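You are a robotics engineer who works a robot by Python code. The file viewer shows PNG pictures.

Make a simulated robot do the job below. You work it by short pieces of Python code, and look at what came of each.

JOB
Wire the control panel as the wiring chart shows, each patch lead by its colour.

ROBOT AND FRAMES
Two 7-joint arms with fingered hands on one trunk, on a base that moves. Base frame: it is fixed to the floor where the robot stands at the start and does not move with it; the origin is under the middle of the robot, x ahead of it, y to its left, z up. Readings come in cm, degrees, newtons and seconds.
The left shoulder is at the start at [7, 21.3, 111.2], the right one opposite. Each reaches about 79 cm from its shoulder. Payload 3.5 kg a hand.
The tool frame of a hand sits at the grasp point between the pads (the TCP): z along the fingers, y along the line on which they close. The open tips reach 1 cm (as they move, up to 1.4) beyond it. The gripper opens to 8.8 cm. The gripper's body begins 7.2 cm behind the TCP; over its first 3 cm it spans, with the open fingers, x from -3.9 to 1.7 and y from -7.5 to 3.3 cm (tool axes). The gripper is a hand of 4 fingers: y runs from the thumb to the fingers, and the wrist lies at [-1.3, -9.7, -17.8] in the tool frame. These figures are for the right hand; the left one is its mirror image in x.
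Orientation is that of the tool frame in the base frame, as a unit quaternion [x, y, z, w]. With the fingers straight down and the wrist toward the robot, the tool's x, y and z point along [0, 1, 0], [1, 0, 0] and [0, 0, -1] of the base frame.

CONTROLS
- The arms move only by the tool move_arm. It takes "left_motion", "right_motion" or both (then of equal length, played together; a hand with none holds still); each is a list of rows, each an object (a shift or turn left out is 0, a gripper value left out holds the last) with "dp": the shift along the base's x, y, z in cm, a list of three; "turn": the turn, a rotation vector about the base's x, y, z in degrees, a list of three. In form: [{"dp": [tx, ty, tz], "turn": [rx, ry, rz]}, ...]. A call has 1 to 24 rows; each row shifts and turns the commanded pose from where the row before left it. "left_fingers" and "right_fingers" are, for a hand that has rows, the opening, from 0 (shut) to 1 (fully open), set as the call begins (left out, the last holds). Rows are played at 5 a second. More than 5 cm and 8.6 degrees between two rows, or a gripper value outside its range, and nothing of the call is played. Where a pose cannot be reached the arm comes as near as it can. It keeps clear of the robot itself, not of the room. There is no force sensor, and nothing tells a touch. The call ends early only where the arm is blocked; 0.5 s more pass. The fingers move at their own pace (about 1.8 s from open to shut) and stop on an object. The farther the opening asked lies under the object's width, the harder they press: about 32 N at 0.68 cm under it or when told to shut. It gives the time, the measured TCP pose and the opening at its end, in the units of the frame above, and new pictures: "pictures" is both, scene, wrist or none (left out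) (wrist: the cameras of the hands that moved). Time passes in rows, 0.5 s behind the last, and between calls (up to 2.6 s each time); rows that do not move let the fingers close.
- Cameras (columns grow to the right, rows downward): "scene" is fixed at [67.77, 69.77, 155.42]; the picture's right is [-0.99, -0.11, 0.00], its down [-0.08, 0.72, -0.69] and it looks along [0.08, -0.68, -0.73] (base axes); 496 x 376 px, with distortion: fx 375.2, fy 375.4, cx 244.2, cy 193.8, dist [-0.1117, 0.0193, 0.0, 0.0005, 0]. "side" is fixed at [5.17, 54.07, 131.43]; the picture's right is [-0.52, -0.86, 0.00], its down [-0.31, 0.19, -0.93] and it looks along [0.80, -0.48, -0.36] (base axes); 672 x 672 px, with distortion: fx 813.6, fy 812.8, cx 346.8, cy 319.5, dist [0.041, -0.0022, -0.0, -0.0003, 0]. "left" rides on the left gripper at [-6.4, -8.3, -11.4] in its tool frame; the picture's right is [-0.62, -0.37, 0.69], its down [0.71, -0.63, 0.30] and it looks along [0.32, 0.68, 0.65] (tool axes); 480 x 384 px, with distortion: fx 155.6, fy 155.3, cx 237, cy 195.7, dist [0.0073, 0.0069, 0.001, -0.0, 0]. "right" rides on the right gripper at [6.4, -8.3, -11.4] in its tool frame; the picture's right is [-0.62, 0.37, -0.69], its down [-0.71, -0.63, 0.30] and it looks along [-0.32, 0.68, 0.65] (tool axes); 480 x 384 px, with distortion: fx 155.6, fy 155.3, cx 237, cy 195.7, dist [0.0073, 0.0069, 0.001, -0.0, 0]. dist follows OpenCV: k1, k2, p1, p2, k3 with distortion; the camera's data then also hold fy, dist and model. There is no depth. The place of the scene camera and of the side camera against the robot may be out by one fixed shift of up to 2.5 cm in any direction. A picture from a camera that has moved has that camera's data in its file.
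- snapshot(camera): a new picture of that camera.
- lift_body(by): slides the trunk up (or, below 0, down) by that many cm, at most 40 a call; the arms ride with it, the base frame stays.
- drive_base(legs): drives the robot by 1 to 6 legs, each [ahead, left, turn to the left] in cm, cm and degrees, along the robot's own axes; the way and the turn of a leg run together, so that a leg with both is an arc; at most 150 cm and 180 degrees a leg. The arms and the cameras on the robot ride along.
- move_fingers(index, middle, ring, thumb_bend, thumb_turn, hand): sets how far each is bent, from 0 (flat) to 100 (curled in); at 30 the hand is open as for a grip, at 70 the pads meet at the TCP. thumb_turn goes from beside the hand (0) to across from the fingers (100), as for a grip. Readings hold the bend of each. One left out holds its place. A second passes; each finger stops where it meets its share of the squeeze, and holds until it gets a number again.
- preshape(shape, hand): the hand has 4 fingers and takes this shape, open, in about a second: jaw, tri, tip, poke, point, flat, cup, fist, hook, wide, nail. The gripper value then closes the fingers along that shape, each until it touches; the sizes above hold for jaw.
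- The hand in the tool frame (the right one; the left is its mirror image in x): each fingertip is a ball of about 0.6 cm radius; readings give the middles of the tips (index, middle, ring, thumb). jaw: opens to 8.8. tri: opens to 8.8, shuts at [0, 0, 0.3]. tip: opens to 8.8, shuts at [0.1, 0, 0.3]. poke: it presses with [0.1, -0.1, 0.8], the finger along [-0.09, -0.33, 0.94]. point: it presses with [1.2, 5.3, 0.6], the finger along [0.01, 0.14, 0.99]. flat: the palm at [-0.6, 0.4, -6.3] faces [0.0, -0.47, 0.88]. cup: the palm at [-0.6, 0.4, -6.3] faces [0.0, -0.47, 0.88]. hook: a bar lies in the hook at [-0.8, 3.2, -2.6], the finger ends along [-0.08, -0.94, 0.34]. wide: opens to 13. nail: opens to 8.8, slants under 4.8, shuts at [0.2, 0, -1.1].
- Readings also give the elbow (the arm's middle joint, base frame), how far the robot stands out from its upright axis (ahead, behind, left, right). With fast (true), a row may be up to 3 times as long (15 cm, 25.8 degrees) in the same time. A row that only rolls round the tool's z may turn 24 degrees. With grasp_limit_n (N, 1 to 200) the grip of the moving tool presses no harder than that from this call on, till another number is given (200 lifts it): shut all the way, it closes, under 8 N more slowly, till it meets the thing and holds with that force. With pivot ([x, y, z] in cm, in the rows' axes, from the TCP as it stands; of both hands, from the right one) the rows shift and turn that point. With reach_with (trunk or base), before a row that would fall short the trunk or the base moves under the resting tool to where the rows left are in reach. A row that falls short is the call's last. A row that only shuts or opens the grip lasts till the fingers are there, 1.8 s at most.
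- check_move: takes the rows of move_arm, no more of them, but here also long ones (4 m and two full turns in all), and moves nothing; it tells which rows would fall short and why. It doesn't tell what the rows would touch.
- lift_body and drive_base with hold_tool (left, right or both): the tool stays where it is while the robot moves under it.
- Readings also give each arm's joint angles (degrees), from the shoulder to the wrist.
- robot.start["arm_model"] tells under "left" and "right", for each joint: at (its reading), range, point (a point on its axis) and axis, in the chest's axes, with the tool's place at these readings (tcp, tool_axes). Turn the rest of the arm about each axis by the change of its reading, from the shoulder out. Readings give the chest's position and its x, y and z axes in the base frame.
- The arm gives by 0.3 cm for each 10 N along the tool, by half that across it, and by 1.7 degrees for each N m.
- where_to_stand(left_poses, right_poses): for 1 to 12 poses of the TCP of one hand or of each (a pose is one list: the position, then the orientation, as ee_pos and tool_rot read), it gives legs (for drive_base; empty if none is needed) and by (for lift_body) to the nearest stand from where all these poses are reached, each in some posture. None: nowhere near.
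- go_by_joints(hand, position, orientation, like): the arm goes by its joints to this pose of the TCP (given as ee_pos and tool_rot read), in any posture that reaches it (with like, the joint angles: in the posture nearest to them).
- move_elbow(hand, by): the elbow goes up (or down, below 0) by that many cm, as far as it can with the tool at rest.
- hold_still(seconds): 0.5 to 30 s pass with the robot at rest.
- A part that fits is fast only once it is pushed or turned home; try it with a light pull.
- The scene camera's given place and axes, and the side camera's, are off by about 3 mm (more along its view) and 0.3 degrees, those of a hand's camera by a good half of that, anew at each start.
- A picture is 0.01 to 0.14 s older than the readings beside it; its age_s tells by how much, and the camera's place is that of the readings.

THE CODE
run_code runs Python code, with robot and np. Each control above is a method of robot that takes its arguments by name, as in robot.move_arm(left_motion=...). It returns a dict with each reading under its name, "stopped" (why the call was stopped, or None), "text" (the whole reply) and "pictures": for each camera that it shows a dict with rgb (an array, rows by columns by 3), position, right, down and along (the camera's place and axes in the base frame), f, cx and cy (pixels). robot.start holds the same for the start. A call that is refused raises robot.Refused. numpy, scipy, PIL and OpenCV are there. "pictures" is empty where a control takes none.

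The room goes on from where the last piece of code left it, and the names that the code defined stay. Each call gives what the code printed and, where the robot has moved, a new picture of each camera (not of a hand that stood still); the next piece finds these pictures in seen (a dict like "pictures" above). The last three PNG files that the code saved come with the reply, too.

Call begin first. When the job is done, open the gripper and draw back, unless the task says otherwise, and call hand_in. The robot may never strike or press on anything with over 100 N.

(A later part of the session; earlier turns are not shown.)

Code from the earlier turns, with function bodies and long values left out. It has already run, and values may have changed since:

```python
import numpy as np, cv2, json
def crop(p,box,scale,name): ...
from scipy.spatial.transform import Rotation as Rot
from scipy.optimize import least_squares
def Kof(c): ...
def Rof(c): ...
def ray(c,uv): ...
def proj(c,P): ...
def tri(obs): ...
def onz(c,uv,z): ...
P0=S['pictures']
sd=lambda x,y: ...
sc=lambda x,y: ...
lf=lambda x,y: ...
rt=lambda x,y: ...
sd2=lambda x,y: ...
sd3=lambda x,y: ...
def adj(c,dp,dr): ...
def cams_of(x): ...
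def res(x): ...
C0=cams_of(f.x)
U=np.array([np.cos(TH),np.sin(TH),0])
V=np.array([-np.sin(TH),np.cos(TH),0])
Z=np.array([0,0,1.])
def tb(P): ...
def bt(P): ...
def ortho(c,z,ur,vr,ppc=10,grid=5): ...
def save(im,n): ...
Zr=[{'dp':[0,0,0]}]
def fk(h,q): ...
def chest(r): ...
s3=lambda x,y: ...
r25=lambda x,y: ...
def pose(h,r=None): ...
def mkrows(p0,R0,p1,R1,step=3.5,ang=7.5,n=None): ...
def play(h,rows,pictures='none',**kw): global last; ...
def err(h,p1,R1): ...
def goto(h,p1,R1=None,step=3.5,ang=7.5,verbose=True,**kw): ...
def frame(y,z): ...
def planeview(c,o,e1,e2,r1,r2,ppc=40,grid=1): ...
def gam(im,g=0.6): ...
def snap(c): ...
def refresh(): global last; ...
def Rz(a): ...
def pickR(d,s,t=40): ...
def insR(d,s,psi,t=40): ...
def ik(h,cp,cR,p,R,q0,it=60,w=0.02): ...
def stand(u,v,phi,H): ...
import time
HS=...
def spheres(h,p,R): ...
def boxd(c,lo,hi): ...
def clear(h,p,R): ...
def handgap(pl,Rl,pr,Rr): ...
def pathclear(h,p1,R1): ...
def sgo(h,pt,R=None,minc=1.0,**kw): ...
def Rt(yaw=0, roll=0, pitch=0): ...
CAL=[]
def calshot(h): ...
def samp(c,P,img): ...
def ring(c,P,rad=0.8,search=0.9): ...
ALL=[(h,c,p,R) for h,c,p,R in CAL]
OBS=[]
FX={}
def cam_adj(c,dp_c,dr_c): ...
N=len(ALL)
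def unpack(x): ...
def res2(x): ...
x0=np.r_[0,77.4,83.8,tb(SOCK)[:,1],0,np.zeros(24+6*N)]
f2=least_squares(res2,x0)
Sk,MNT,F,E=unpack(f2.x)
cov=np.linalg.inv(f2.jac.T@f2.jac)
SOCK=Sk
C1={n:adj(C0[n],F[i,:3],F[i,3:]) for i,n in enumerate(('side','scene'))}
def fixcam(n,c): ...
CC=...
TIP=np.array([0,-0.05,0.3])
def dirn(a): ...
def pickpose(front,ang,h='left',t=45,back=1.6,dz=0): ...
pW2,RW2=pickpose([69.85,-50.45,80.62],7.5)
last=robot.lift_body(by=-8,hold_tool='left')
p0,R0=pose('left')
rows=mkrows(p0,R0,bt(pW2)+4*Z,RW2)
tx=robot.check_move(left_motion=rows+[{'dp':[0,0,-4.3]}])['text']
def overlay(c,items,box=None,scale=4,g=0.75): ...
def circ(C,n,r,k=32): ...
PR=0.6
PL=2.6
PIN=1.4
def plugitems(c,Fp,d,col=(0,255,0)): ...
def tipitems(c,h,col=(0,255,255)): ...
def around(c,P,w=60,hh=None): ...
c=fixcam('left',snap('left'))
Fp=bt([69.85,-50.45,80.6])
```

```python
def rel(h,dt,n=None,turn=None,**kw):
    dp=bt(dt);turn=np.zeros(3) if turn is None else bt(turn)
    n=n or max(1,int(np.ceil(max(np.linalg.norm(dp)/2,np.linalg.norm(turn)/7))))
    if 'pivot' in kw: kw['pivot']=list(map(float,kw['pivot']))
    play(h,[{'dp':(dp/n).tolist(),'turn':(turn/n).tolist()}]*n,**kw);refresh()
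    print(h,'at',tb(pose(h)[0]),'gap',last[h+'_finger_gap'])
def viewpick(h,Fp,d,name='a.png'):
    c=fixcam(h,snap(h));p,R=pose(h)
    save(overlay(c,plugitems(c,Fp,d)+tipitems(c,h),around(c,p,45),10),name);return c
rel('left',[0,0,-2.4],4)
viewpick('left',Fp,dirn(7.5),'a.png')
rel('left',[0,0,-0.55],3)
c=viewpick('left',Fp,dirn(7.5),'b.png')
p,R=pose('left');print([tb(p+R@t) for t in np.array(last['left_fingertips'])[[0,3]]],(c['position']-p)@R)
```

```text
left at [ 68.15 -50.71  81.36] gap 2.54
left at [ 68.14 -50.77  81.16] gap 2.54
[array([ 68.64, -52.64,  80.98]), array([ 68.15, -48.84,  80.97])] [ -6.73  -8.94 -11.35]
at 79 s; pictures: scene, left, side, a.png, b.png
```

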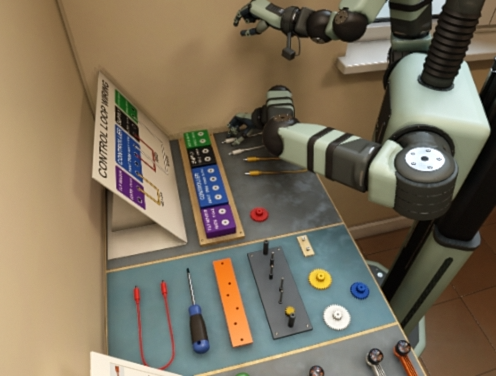

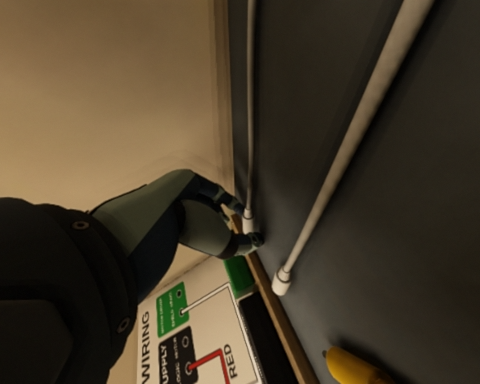

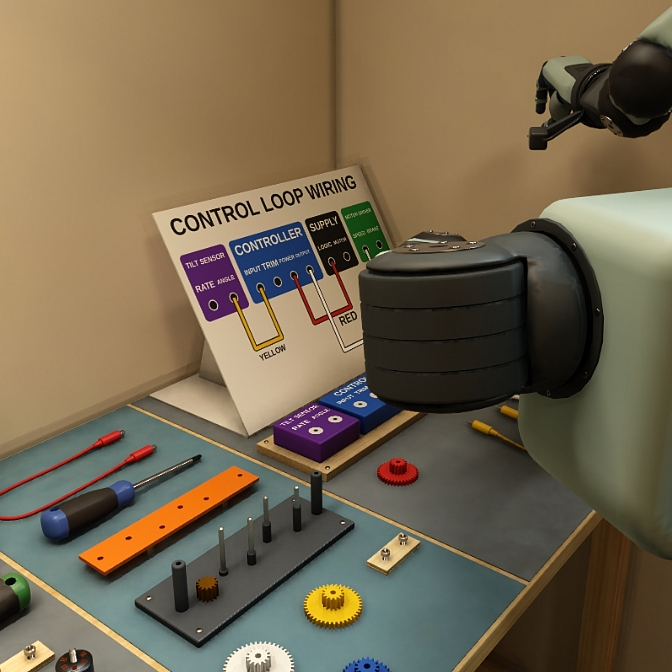

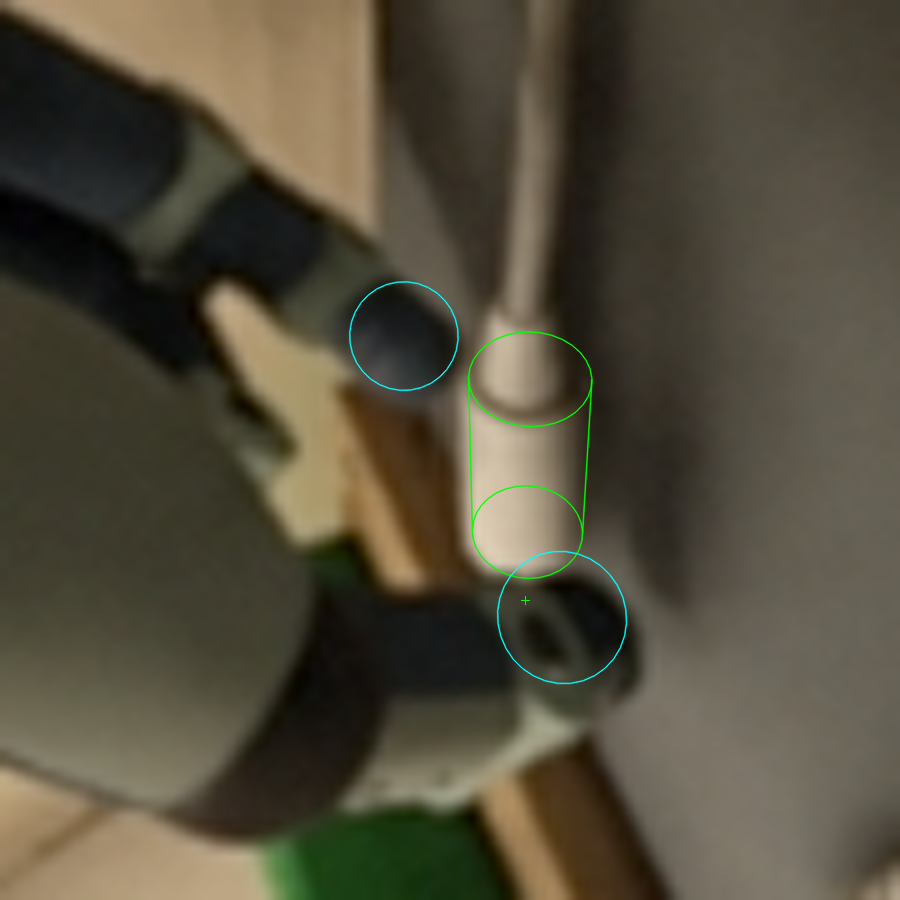

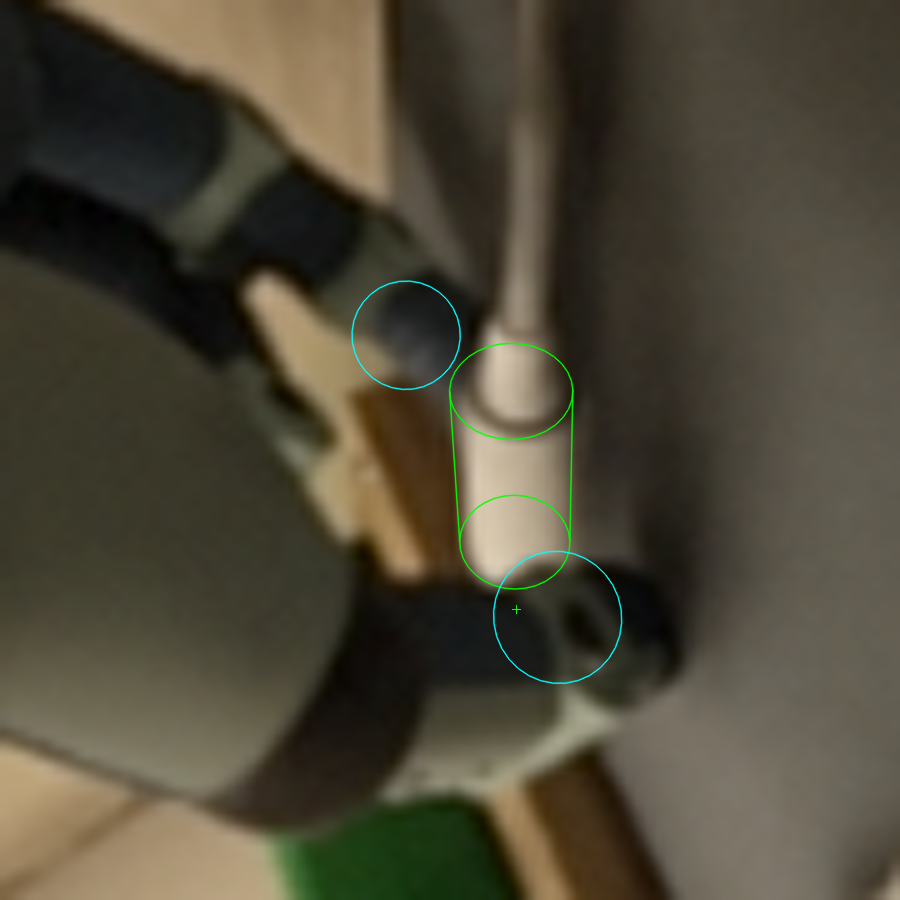

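```python
NOM={}
for h in('left','right'):
    L=[(c,p,R) for hh,c,p,R in CAL if hh==h]
    NOM[h]=(np.mean([(c['position']-p)@R for c,p,R in L],0),Rot.from_matrix([R.T@Rof(c).T for c,p,R in L]).mean().as_matrix())
print(NOM['left'][0],NOM['right'][0])
def toolcam(h,rgb):
    # calibrated camera in the tool frame
    c=dict(P0[h]);c['position']=NOM[h][0];c['right'],c['down'],c['along']=NOM[h][1].T;c['rgb']=rgb
    return fixcam(h,c)
def tool_of(h,c):
    tc=toolcam(h,None);R=Rof(c).T@Rof(tc);return c['position']-R@tc['position'],R
def viewhand(h,Ft,dt,name=None,w=40,sc_=10):
    c=toolcam(h,snap(h)['rgb'])
    it=plugitems(c,np.array(Ft,float),np.array(dt,float))+[(circ(t,t-c['position'],0.6),(0,255,255)) for t in np.array(last[h+'_fingertips'])[[0,3]]]
    im=overlay(c,it,around(c,np.zeros(3),w),sc_)
    if name: save(im,name)
    return im
dT=np.array([.7071,0,.7071]);FT=TIP+1.6*dT
print(tb(tool_of('left',c)[0]))
i0=viewhand('left',FT,dT,w=35,sc_=8)
play('left',Zr*6,left_fingers=0,grasp_limit_n=12);refresh();print(last['left_finger_gap'],last['left_fingertips'])
i1=viewhand('left',FT,dT,w=35,sc_=8)
rel('left',[0,0,2.0],4);print(last['left_fingertips'])
i2=viewhand('left',FT,dT,w=35,sc_=8)
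save(np.hstack([i0,i1,i2]),'a.png')
```

```text
[ -6.35  -8.41 -11.29] [  6.3   -8.42 -11.39]
[ 67.89 -50.49  80.87]
0.87 [[-0.12, 1.1, 0.33], [0.7, -0.19, -4.95], [2.06, -0.54, -5.42], [-0.03, -0.79, 0.28]]
left at [ 67.85 -50.7   82.9 ] gap 0.87
[[-0.12, 1.1, 0.33], [0.7, -0.19, -4.95], [2.15, -0.47, -5.52], [-0.16, -0.82, 0.21]]
at 84 s; pictures: scene, left, side, a.png
```

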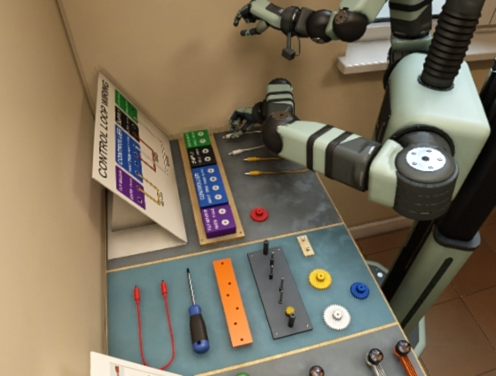

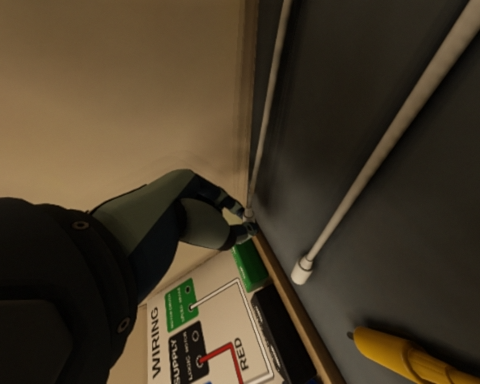

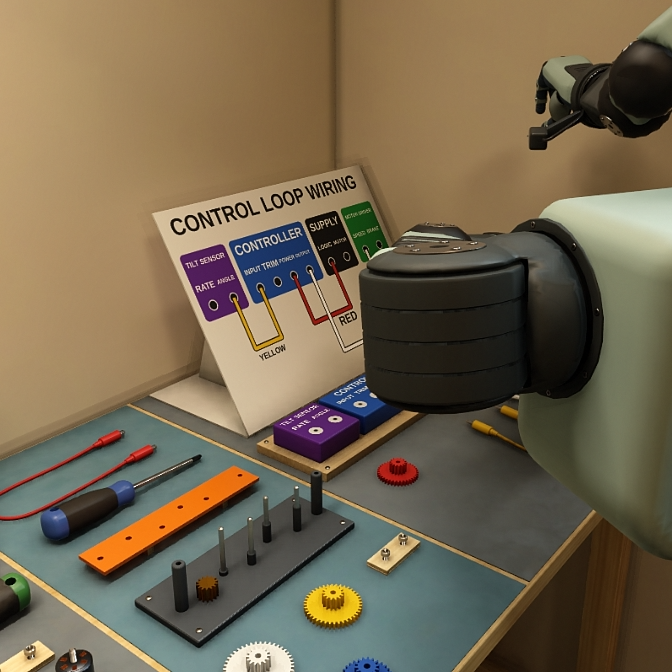

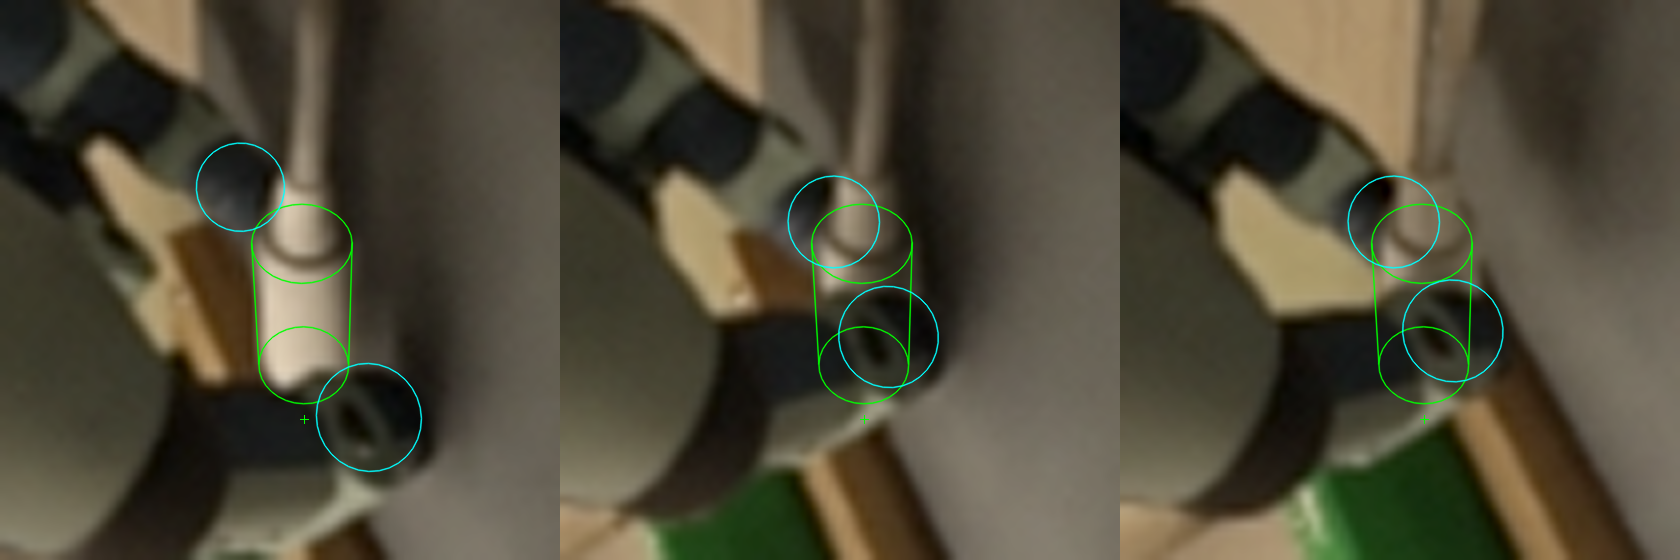

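```python
def hover(j,psi,gap,FT=FT,dT=dT,h='left'):
    # tool pose with the pin tip 'gap' above socket j, plug vertical
    y=Rz(psi)@(-V);zt=np.array([0,1.,0]);yt=zt-dT*(dT@zt);yt/=np.linalg.norm(yt)
    R=np.c_[y,-Z,np.cross(y,-Z)]@np.c_[yt,dT,np.cross(yt,dT)].T
    return tb(SOCK[j]+Z*gap-R@(FT+PIN*dT)),R
ph,Rh=hover(8,55,3.0)
print(ph,clear('left',bt(ph),Rh))
rel('left',[1,1,6],4)
p0,R0=pose('left');rows=mkrows(p0,R0,bt(ph),Rh,ang=6);print(len(rows),pathclear('left',bt(ph),Rh));tx=robot.check_move(left_motion=rows)['text'];print(tx)
if tx.startswith('every'):
    sgo('left',ph,Rh,ang=6);refresh()
viewhand('left',FT,dT,'a.png',w=60,sc_=7);
```

```text
[ 77.46 -48.18  90.1 ] {'table': (9.2, 0), 'panel': (5.4, 0), 'wall': (7.5, 0), 'back': (23.2, 12), 'chart': (8.5, 12), 'posts': (24.2, 16)}
left at [ 68.85 -49.51  89.03] gap 0.87
17 {'table': 8.2, 'panel': 4.8, 'wall': 3.5, 'back': 23.2, 'chart': 8.5, 'posts': 24.2, 'other': np.float64(7.8)}
every row is in reach
left fingertips at the last pose, as now bent (base frame): [[90.7, -18.5, 89.8], [90.5, -14.0, 92.9], [90.6, -12.6, 92.3], [88.9, -17.9, 89.8]]
left at [ 77.72 -48.48  89.88] err [-0.25  0.3   0.22] [ 0.02 -0.16 -0.23] q [63.1, 11.1, 124.5, 75.0, 46.1, 27.4, -53.5] elbow [72.72 -4.49 98.95] gap 0.86
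at 92 s; pictures: scene, left, side, a.png
```

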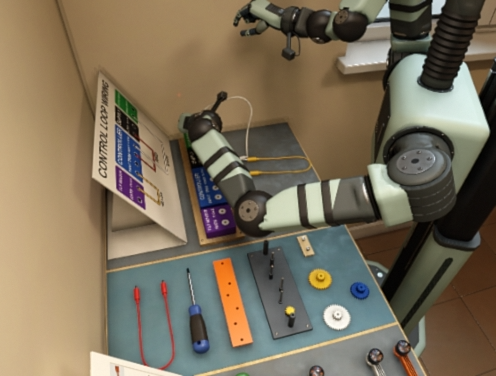

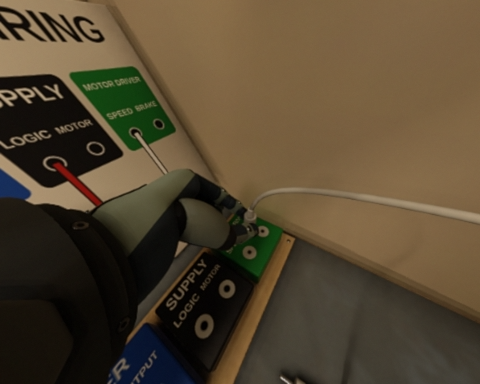

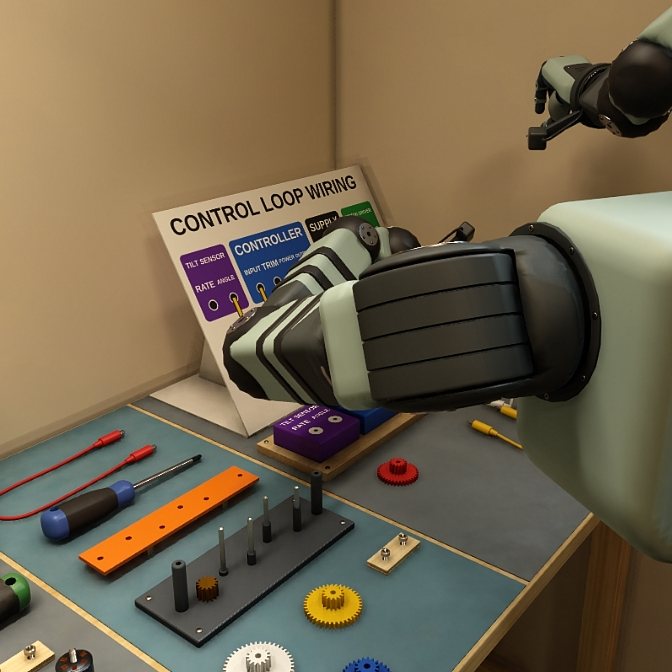

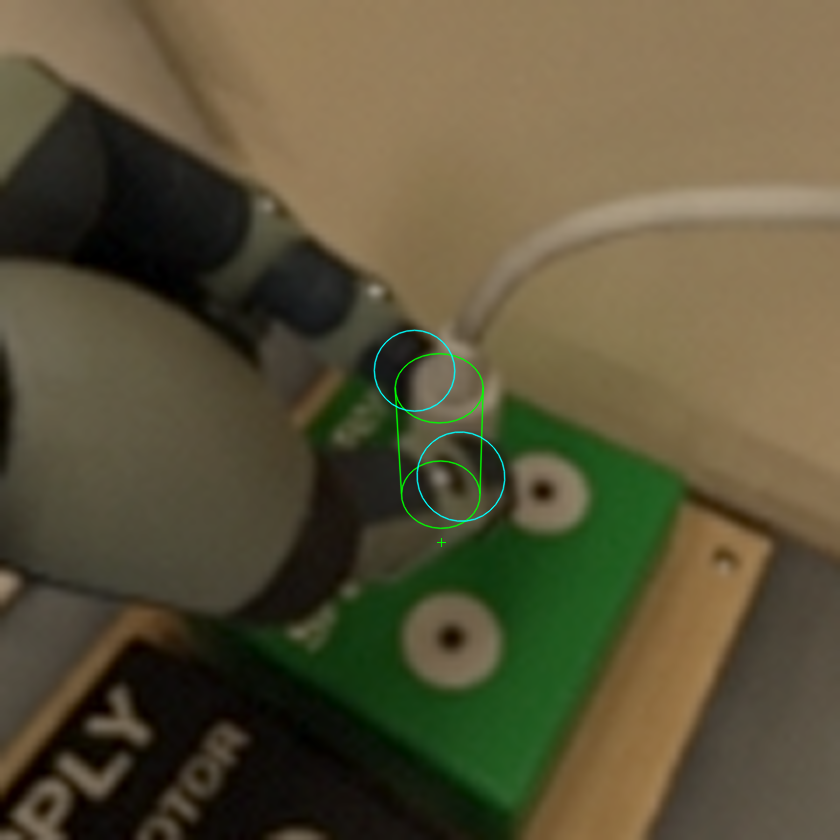

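```python
last=robot.lift_body(by=10,hold_tool='left');print(last['stopped'],tb(pose('left')[0]),last['chest position'],tb(last['left_elbow']))
last=robot.move_elbow(hand='left',by=12);print(last['stopped'],tb(pose('left')[0]),last['left_joint angles'],tb(last['left_elbow']))
refresh()
def fit_cam(h,c,skip=(),verbose=True):
    c=fixcam(h,c);ob=[]
    for j in range(10):
        if j in skip: continue
        z=ring(c,SOCK[j],search=0.6)
        if z and abs(z[2]-0.88)<0.06 and z[3]<0.05: ob.append((j,z[0]))
    if not ob:
        print('no sockets');return c
    J=[j for j,_ in ob];uv=np.array([u for _,u in ob])
    def rr(x): return np.r_[(proj(cam_adj(c,x[:3],x[3:]),SOCK[J])-uv).ravel()/0.12,x[:3]/0.1,x[3:]/0.1]
    g=least_squares(rr,np.zeros(6))
    if verbose: print(h,'sockets',J,'corr',g.x,'cost',round(g.cost,1))
    return cam_adj(c,g.x[:3],g.x[3:])
cl=fit_cam('left',snap('left'));pt,Rtl=tool_of('left',cl);print(tb(pt),tb(Rtl@dT))
Fw=pt+Rtl@FT;dw=Rtl@dT
cs=fixcam('side',snap('side'));cn=fixcam('scene',snap('scene'))
save(np.hstack([overlay(c,plugitems(c,Fw,dw),around(c,Fw,w),s) for c,w,s in((cs,40,9),(cn,20,18))]),'a.png')
```

```text
None [ 77.68 -48.41  89.84] [32.47, 2.14, 121.2] [ 70.48  -3.84 105.11]
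None [ 77.54 -48.44  89.89] [84.9, 8.7, 59.9, 69.5, 5.2, 8.8, -18.1] [ 74.11  -6.21 116.98]
left sockets [6, 7, 8] corr [ 0.06 -0.05  0.06  0.02  0.03  0.  ] cost 0.6
[ 77.71 -48.3   90.01] [-0. -0. -1.]
at 97 s; pictures: scene, right, side, a.png
```

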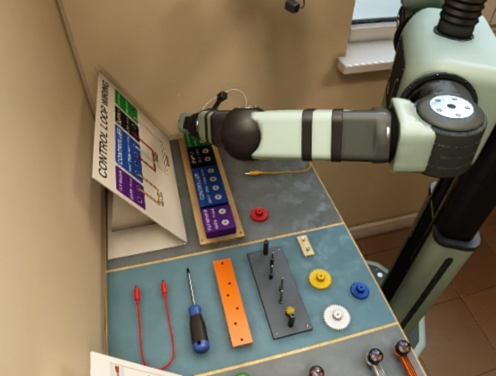

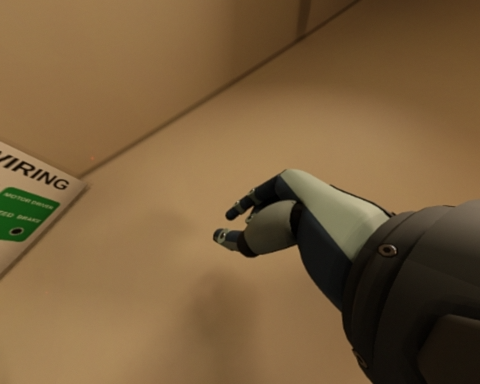

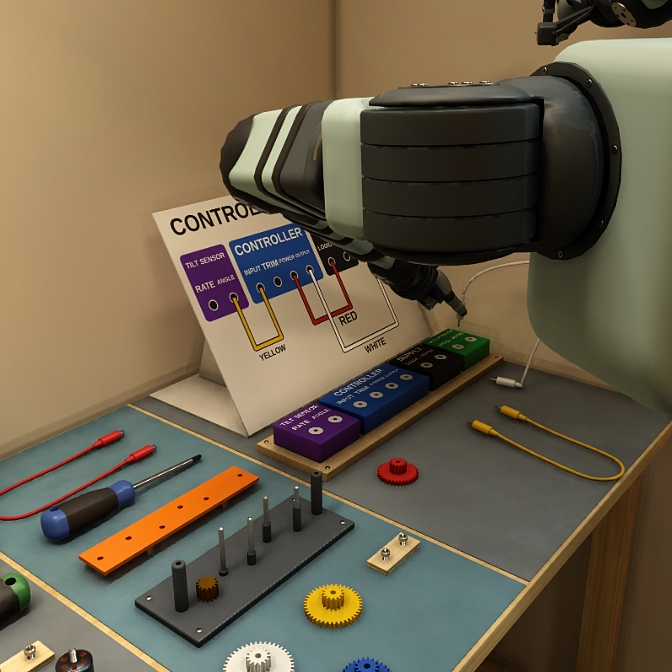

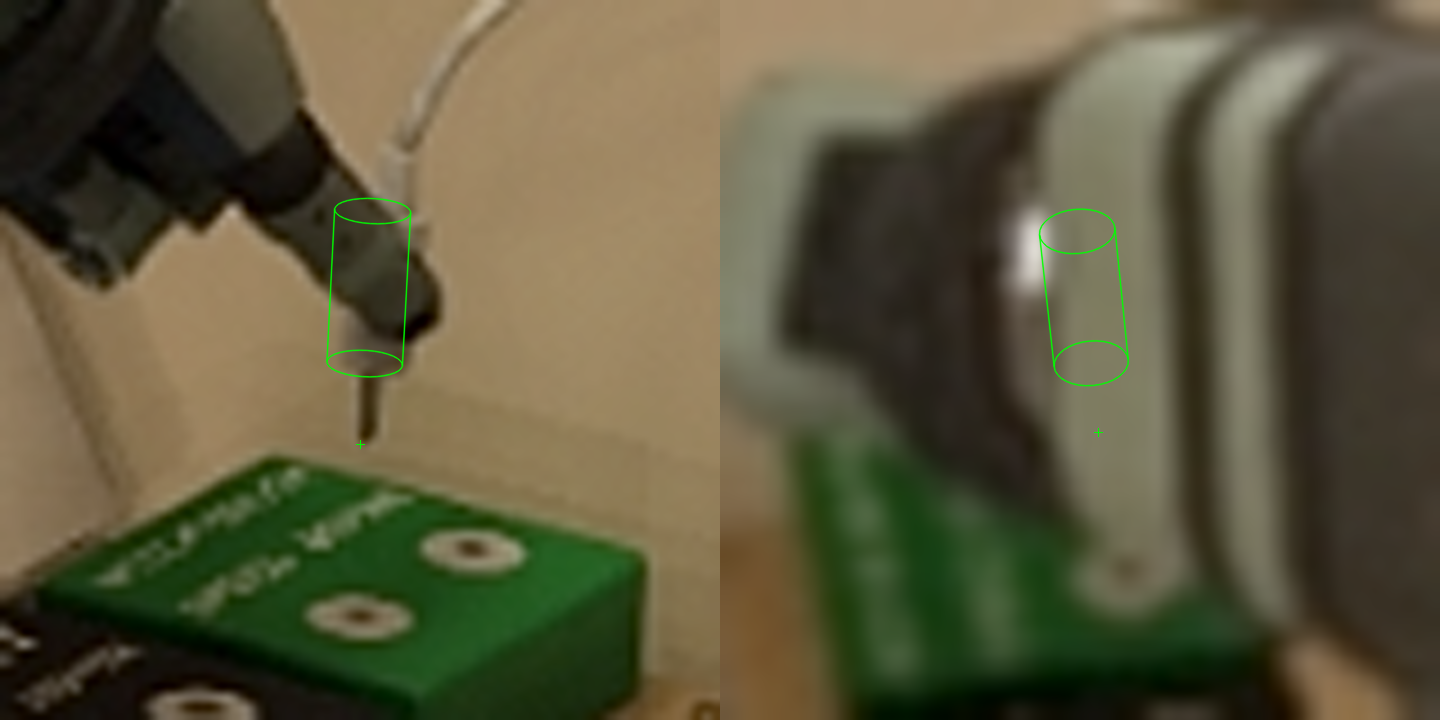

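```python
save(np.hstack([overlay(cs,[],(400,230,600,430),4),overlay(cn,[],(180,70,313,203),6)[:798].repeat(1,0)[:798].copy() if False else cv2.resize(overlay(cn,[],(180,70,313,203),6),(800,800))]),'a.png')
def segd(P,a,b):
    t=np.clip(((P-a)@(b-a))/((b-a)@(b-a)),0,1);return np.linalg.norm(P-a-t[:,None]*(b-a),axis=1)
def armpts(h,q=None,r=None):
    cp,cR=chest(last);_,_,ps,_=fk(h,last[h+'_joint angles'] if q is None else q);return tb(cp+ps@cR.T)
def findobs(target,azr,elr=(8,40),dr=(11,26),avoid=None,n=30000,h='right',seed=0,top=8):
    o='left' if h=='right' else 'right';rng=np.random.default_rng(seed);tc=toolcam(h,None);Rtc=Rof(tc);out=[]
    oc,orad=spheres(o,*pose(o));oa=armpts(o);tg=tb(target);cp,cR=chest(last)
    hs=HS[:,:3]*([-1,1,1] if h=='left' else 1)
    for i in range(n):
        az,el,D=rng.uniform(*azr),rng.uniform(*elr),rng.uniform(*dr)
        e=Rz(az)@(-U)*np.cos(np.radians(el))+Z*np.sin(np.radians(el))   # az>0: camera to the right of straight-in-front
        uv=rng.uniform([50,45],[430,340]);dc=np.array([(uv[0]-237)/155.6,(uv[1]-195.7)/155.3,1]);dc/=np.linalg.norm(dc);dt=Rtc.T@dc
        w=hs[:17]-tc['position'];al=w@dt
        if np.any((np.linalg.norm(w-al[:,None]*dt,axis=1)<HS[:17,3]+0.2*al)&(al>0)): continue
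        R=Rot.from_rotvec(-e*rng.uniform(0,2*np.pi)).as_matrix()@Rot.align_vectors([-e],[dt])[0].as_matrix()
        p=target+e*D-R@tc['position']
        c,r=spheres(h,p,R)
        if (c[:,1]-r).min()<-55 or (c[:,2]-r).min()<83: continue
        if min(v[0] for v in clear(h,p,R).values())<2: continue
        if (np.linalg.norm(c[:,None]-oc[None],axis=2)-r[:,None]-orad[None]).min()<3.5: continue
        if (segd(c,oa[3],oa[5])-r).min()<8: continue
        if avoid is not None and (np.linalg.norm(c[:,None]-avoid[None],axis=2)-r[:,None]).min()<2.5: continue
        out.append((D*dc[2]**1.5,az,el,D,uv,p,R))
    out.sort(key=lambda a:a[0]);good=[]
    for a in out[:400]:
        q,e,m,ps=ik(h,cp,cR,a[5],a[6],[110,5,30,110,30,10,0],it=40);ps=tb(ps)
        if e<0.01 and m>6 and ps[3,1]>-49.5 and ps[4,1]>-50.5 and ps[3,2]>100:
            if min(segd(np.linspace(ps[3],ps[5],8),oa[3],oa[5]).min(),segd(np.linspace(ps[3],ps[5],8),oa[1],oa[3]).min())<12: continue
            good.append(a+(q,));print(len(good)-1,'score %.1f az %.0f el %.0f D %.1f'%a[:4],a[4].round(),'tcp',tb(a[5]),'y',tb(a[6][:,1]),'z',tb(a[6][:,2]),'q',q.round(),'elbow',ps[3].round())
            if len(good)>=top: break
    print(len(out));return good
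```

```text
at 97 s; pictures: a.png
```

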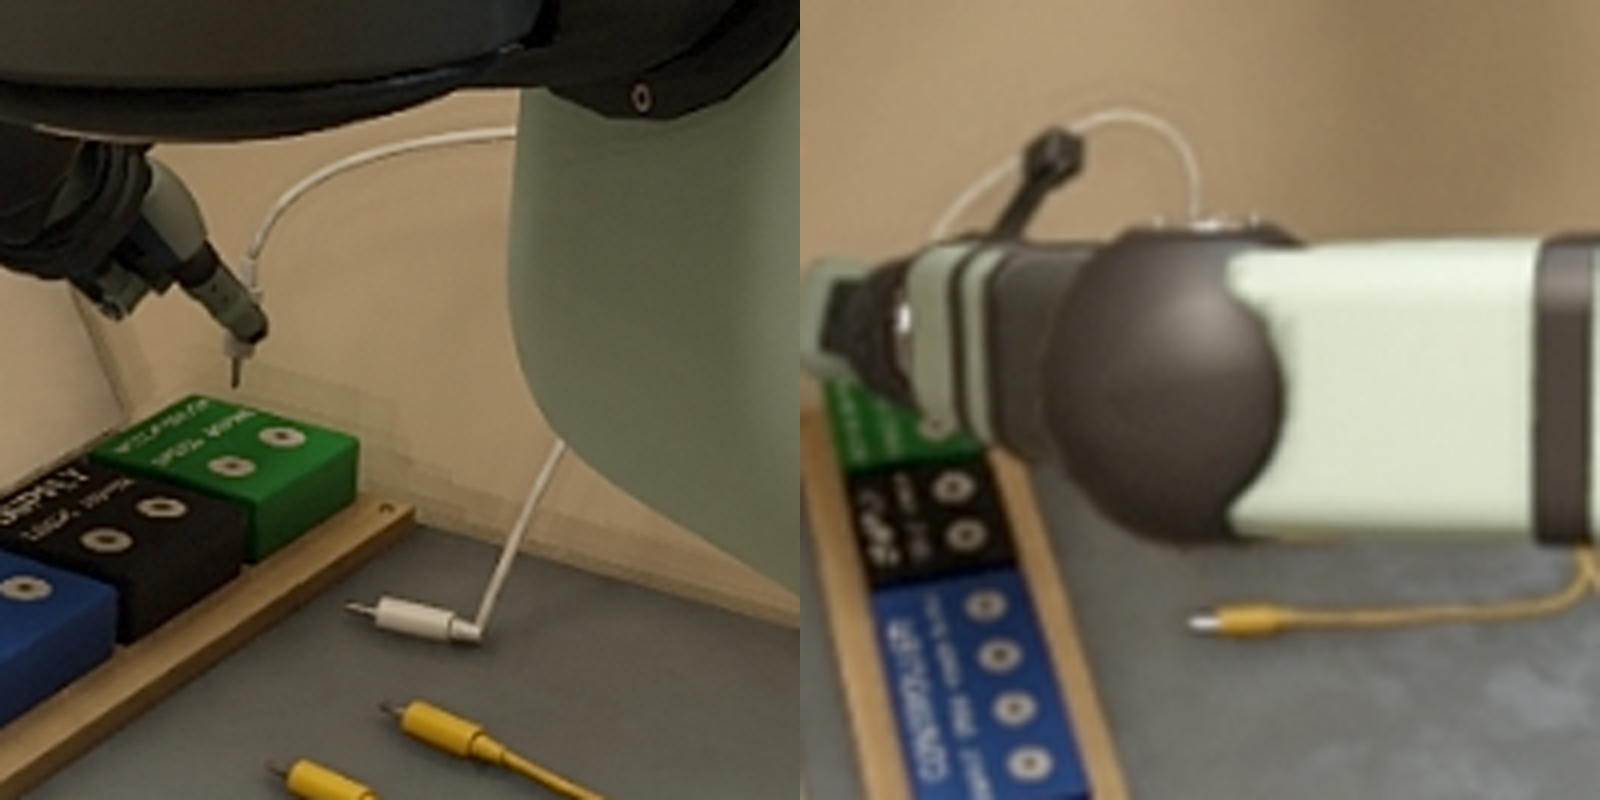

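```python
def dens(pl,k=12):
    pl=np.array(pl,float);return np.vstack([np.linspace(a,b,k) for a,b in zip(pl[:-1],pl[1:])])
A=dens([(250,260),(270,215),(310,175),(400,142),(515,130)])/4+[400,230]
A2=dens([(562,445),(520,520),(482,630)])/4+[400,230]
for b in [(940,225),(975,185),(1020,155),(1085,122),(1125,115),(1170,135),(1195,180),(1197,210)]:
    uv=((b[0]-800)/6+180,b[1]/6+70);best=min((tri([(cn,uv),(cs,a)]) for a in np.vstack([A,A2])),key=lambda z:z[1][0]);print(tb(best[0]),best[1])
print(tb(onz(cs,(400+482/4,230+633/4),80.6)),tb(onz(cs,(400+378/4,230+612/4),80.6)))
```

```text
[ 75.91 -49.62  94.49] [0.03, 0.03]
[ 74.02 -50.43  95.79] [0.04, 0.04]
[ 71.67 -51.1   96.71] [0.01, 0.01]
[ 68.53 -51.17  97.76] [0.17, 0.17]
[ 67.21 -48.77  98.91] [0.54, 0.54]
[ 65.82 -45.55  99.78] [0.34, 0.34]
[ 65.69 -41.24 100.41] [0.04, 0.04]
[ 66.22 -38.71 100.67] [0.04, 0.04]
[ 66.55 -47.58  80.6 ] [ 70.18 -46.83  80.6 ]
at 97 s; pictures: none, as the robot has not moved
```

```python
LEAD=dens([(77.5,-48.3,92),(74,-50.4,95.8),(68.5,-51.2,97.5),(63,-52,96),(60.5,-51,91),(63.5,-49,85),(66.5,-47.6,80.6)],4)
t0=time.time();G=findobs(SOCK[8]+Z*1.0,(-25,15),avoid=LEAD,n=40000,dr=(11,30));print(time.time()-t0)
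```

```text
0 score 9.1 az -12 el 23 D 21.2 [ 51. 321.] tcp [ 70.58 -35.17  90.11] y [-0.09  0.95 -0.29] z [ 0.85 -0.07 -0.52] q [ 112.   -0.   -2.  111.  -54.   16. -161.] elbow [ 52. -45. 130.]
1 score 9.8 az -24 el 38 D 21.0 [ 50. 282.] tcp [ 71.49 -34.43  87.4 ] y [-0.34  0.68 -0.65] z [ 0.7  -0.27 -0.66] q [ 119.   -7.   21.  107.   -1.    5. -151.] elbow [ 52. -40. 133.]
2 score 9.9 az -14 el 31 D 19.7 [ 57. 262.] tcp [ 71.73 -35.73  87.77] y [-0.23  0.73 -0.64] z [ 0.86 -0.16 -0.49] q [ 116.  -10.    3.  111.  -32.   20. -163.] elbow [ 53. -40. 131.]
3 score 9.9 az -22 el 22 D 21.4 [ 80. 331.] tcp [ 71.77 -34.54  86.56] y [-0.    0.89 -0.46] z [ 0.76 -0.3  -0.58] q [ 113.   -4.   11.  111.  -25.   25. -146.] elbow [ 53. -43. 130.]
4 score 10.0 az -18 el 26 D 24.0 [ 50. 331.] tcp [ 70.16 -33.89  92.47] y [ 0.03  0.98 -0.18] z [ 0.81 -0.13 -0.57] q [ 117.    3.    3.  118.  -50.   20. -153.] elbow [ 50. -46. 132.]
5 score 10.3 az -23 el 37 D 20.8 [ 71. 297.] tcp [ 71.04 -35.43  86.23] y [-0.34  0.68 -0.65] z [ 0.66 -0.32 -0.68] q [ 117.   -7.   22.  106.    2.    4. -149.] elbow [ 53. -41. 132.]
6 score 10.4 az -25 el 36 D 20.9 [ 65. 283.] tcp [ 71.44 -35.05  86.2 ] y [-0.32  0.64 -0.7 ] z [ 0.7  -0.33 -0.63] q [ 117.   -7.   23.  107.    5.    9. -151.] elbow [ 53. -40. 132.]
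7 score 10.6 az -9 el 26 D 21.2 [105. 334.] tcp [ 68.18 -37.63  84.67] y [-0.31  0.75 -0.58] z [ 0.71 -0.23 -0.67] q [ 116.   -7.    5.  110.  -21.   10. -155.] elbow [ 53. -41. 131.]
2160
12.7498619556427
at 97 s; pictures: none, as the robot has not moved
```

```python
def sideview(c,j,top=7,w=2.5,ppc=90,g=0.7,grid=0.5):
    los=SOCK[j]-c['position'];los[2]=0;los/=np.linalg.norm(los);e1=np.cross(los,Z)
    im=gam(planeview(c,SOCK[j],e1,-Z,(-w,w),(-top,1),ppc,grid),g)
    X=int(w*ppc);im[::4,X]=(255,0,0);return im,e1
i0=viewhand('left',FT,dT,w=30,sc_=12);s0,e1=sideview(cs,8)
play('left',Zr*4,left_fingers=0,grasp_limit_n=22);refresh();print(last['left_finger_gap'],last['left_fingertips'])
i1=viewhand('left',FT,dT,w=30,sc_=12);cs=fixcam('side',snap('side'));s1,e1=sideview(cs,8)
save(np.hstack([i0,i1]),'a.png');save(np.hstack([s0,s1]),'b.png');print(tb(e1))
```

```text
0.86 [[-0.1, 0.99, 0.36], [0.7, -0.19, -4.95], [2.04, -0.3, -5.46], [0.01, -0.75, 0.22]]
[-0.87 -0.5   0.  ]
at 99 s; pictures: scene, side, a.png, b.png
```

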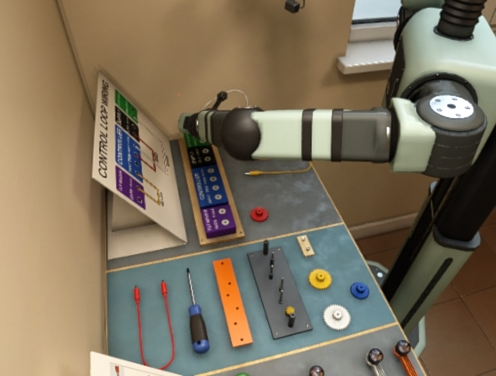

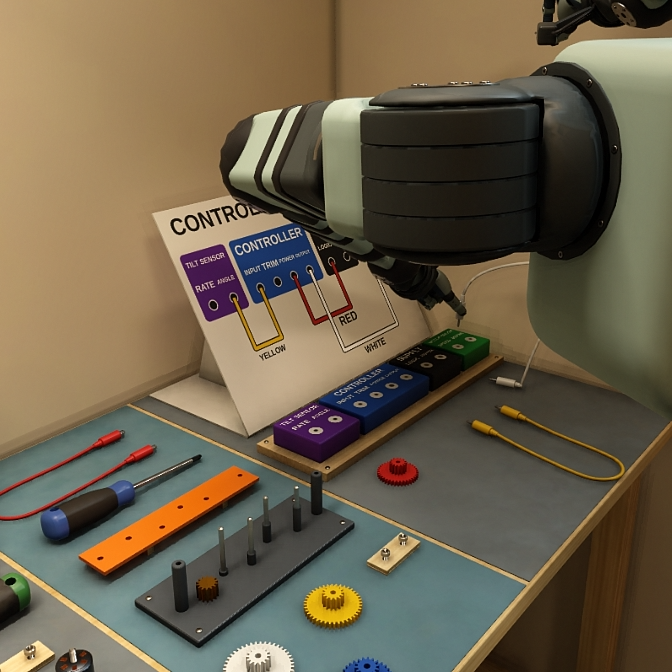

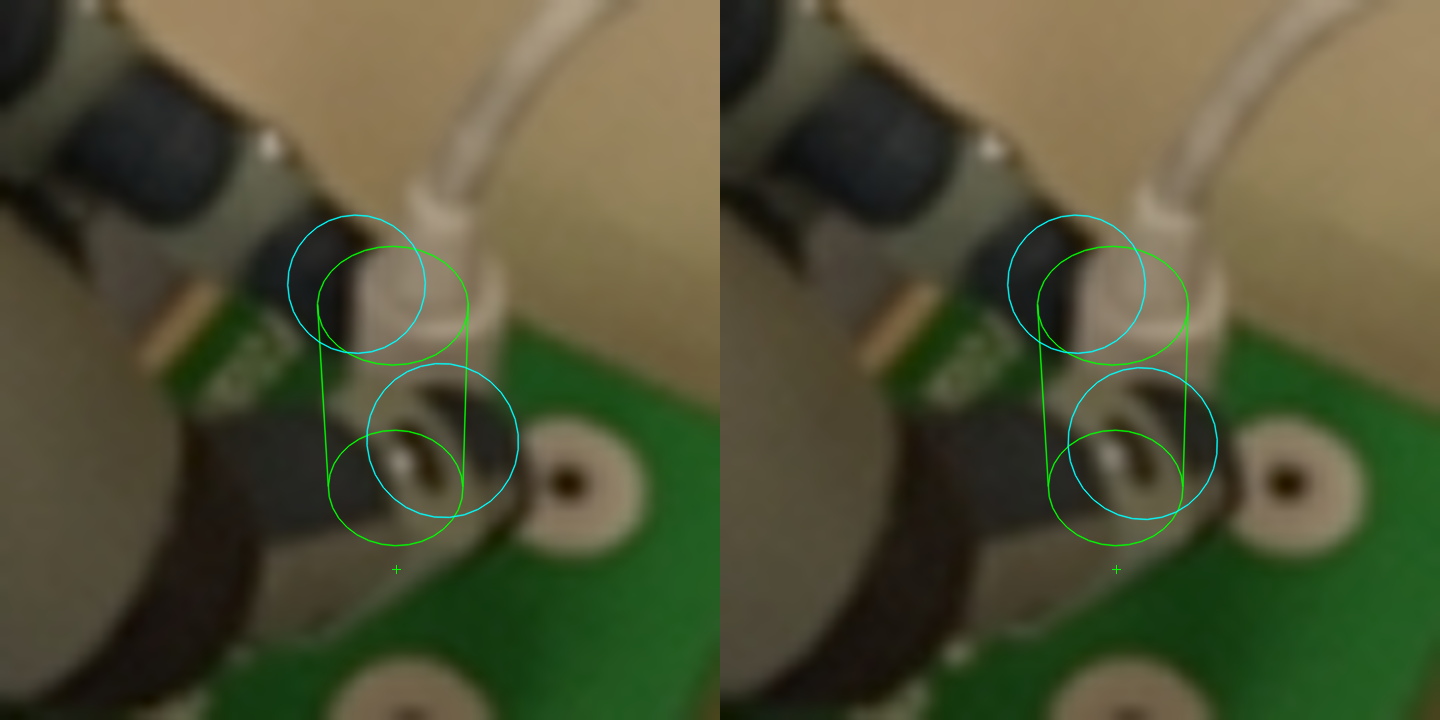

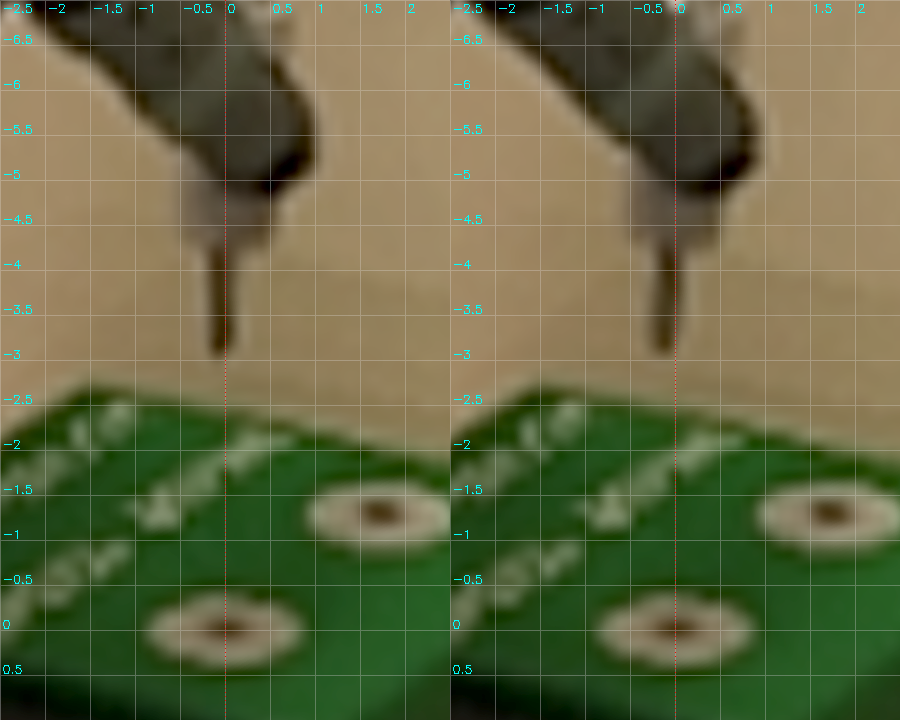

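```python
VW=[]
def record(h='left',cams=('side',)):
    refresh();cl=fit_cam(h,snap(h));p,R=tool_of(h,cl)
    v={'p':p,'R':R,'own':cl}
    for n in cams: v[n]=fixcam(n,snap(n))
    VW.append(v);return v
def unit(a): a=np.array(a,float);return a/np.linalg.norm(a)
def items2(c,Fp,d,col=(0,255,0)):
    s=unit(np.cross(d,Fp-c['position']))
    it=plugitems(c,Fp,d,col)
    it+=[(np.array([Fp+s*.18,Fp+d*(PIN-.15)+s*.18,Fp+d*PIN,Fp+d*(PIN-.15)-s*.18,Fp-s*.18]),col),(circ(Fp-d*(PL+1.0),d,.3),col)]
    return it
def showfit(v,Ft,dt,cams=('side','own'),size=560,w={'side':28,'own':28,'scene':14,'right':28,'left':28}):
    Fw=v['p']+v['R']@Ft;dw=v['R']@dt
    return np.hstack([overlay(v[n],items2(v[n],Fw,dw),around(v[n],Fw-dw*.5,w[n]),size//(2*w[n]),g=0.65) for n in cams])
v0=record()
rel('left',[0,0,0],turn=[0,0,50],pivot=v0['R']@FT)
v1=record()
FT1=FT+np.array([-.707,0,.707])*0.12+np.array([0,0.15,0]);dT1=unit(dT-0.07*np.array([-.707,0,.707]))
save(np.vstack([showfit(v0,FT1,dT1),showfit(v1,FT1,dT1)]),'a.png')
```

```text
left sockets [6, 7, 8] corr [ 0.12 -0.07  0.01  0.02  0.04 -0.02] cost 1.2
left at [ 77.48 -48.45  89.86] gap 0.85
left sockets [6, 7, 8, 9] corr [ 0.06  0.02 -0.01 -0.01  0.03  0.01] cost 0.3
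at 103 s; pictures: scene, left, side, a.png
```

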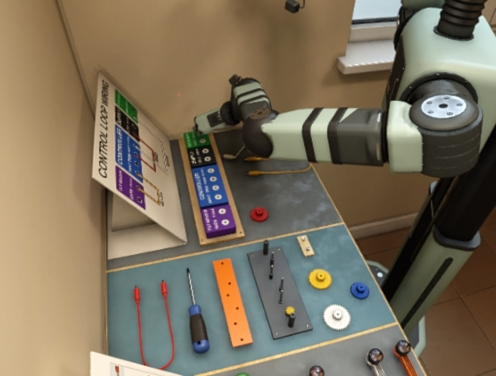

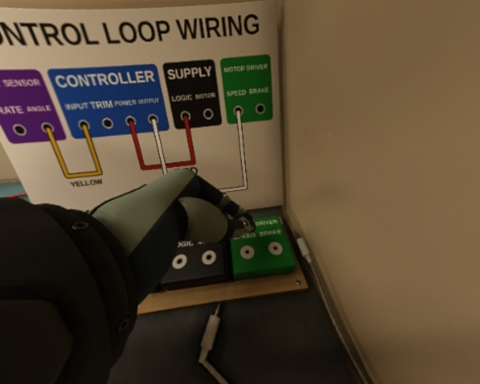

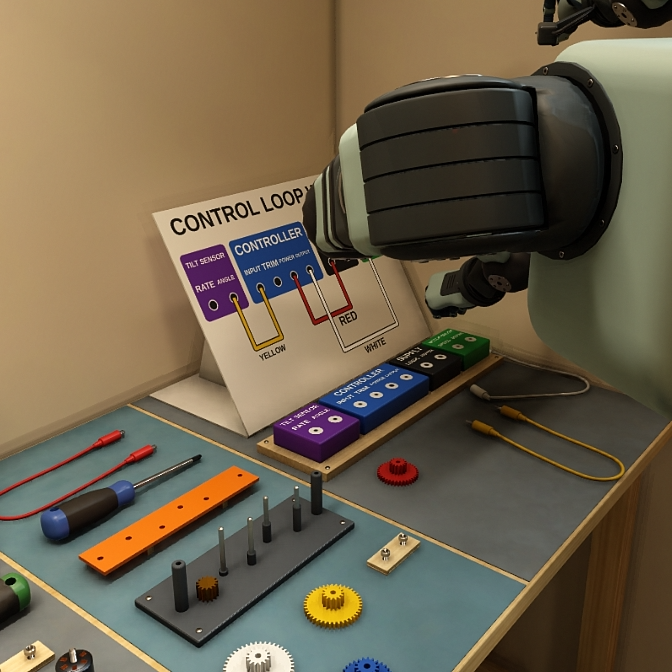

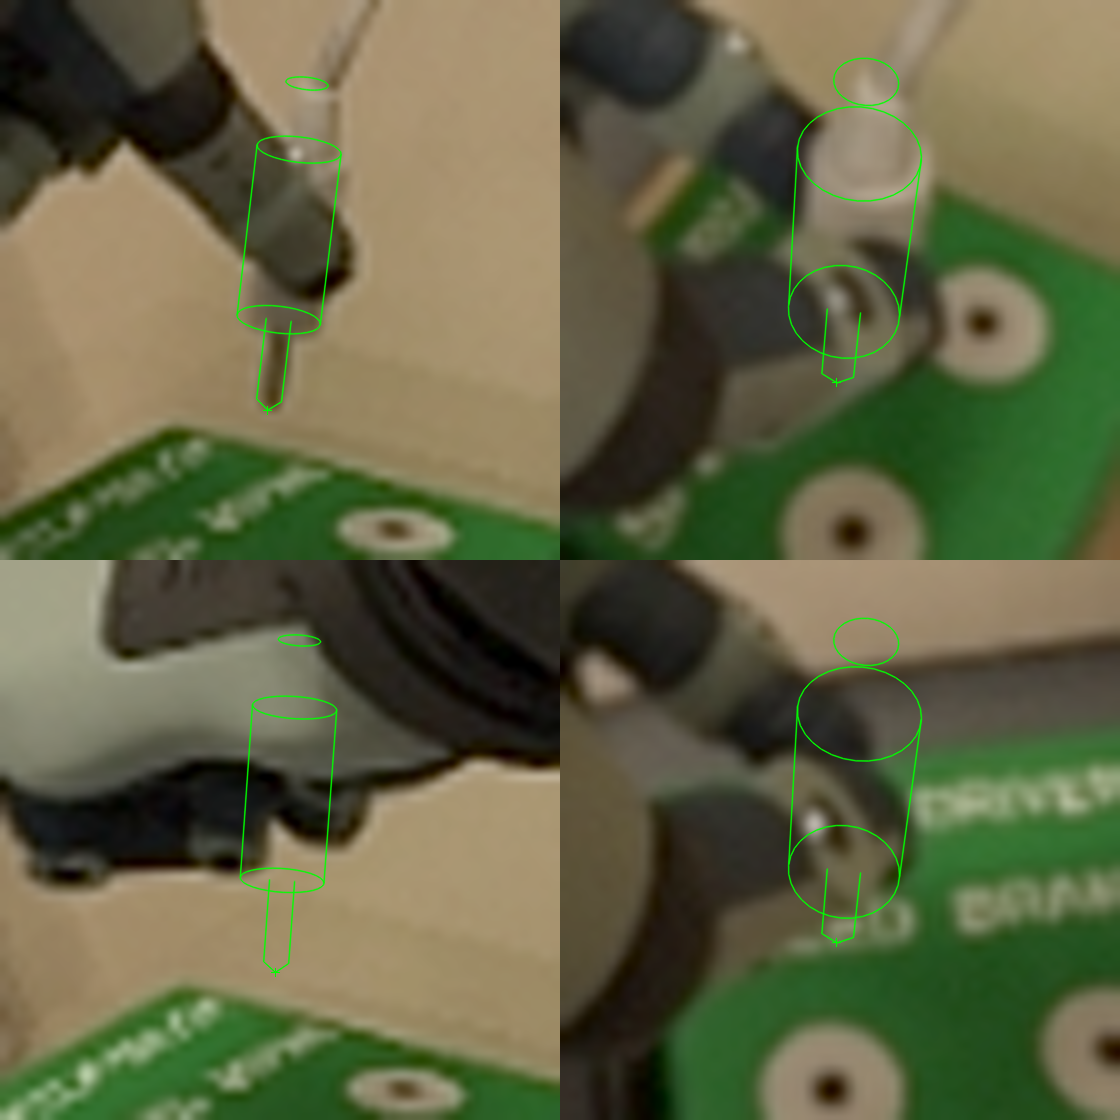

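```python
print(last['left_finger_gap'],last['left_fingertips'],last['left_bend'])
sgo('left',[78,-46,94],Rt(-50,-25,0),left_fingers=0.3);refresh();ca=fit_cam('left',snap('left'))
sgo('left',[82,-49,91],Rt(-50,-15,0));refresh();cb=fit_cam('left',snap('left'))
save(np.hstack([ortho(c,80.6,(50,88),(-60,-38),26,2) for c in (ca,cb,v1['own'])]),'a.png')
save(np.hstack([overlay(c,[],around(c,bt([75,-52,81]),90),4) for c in (ca,cb)]),'b.png')
```

```text
0.72 [[-0.1, 0.46, 0.1], [0.7, -0.19, -4.95], [2.04, -0.3, -5.46], [0.1, -0.28, 0.12]] [71.0, 100.0, 100.0, 74.0, 100.0]
left at [ 77.96 -45.93  94.17] err [ 0.04 -0.07 -0.17] [ 0.17 -0.01 -0.18] q [96.1, 8.3, 63.4, 72.4, 25.1, 0.7, -32.0] elbow [ 73.75  -6.9  122.69] gap 2.46
left sockets [5, 6, 7, 8, 9] corr [ 0.06 -0.    0.06  0.02  0.07  0.07] cost 1.3
left at [ 82.22 -48.78  90.96] err [-0.22 -0.22  0.04] [ 0.05 -0.01  0.32] q [92.0, -6.9, 56.2, 45.7, 27.6, -8.6, -37.6] elbow [ 69.99 -13.46 120.29] gap 2.46
left sockets [6, 7, 8, 9] corr [-0.03 -0.11  0.04  0.04 -0.01 -0.  ] cost 0.9
at 108 s; pictures: scene, left, side, a.png, b.png
```

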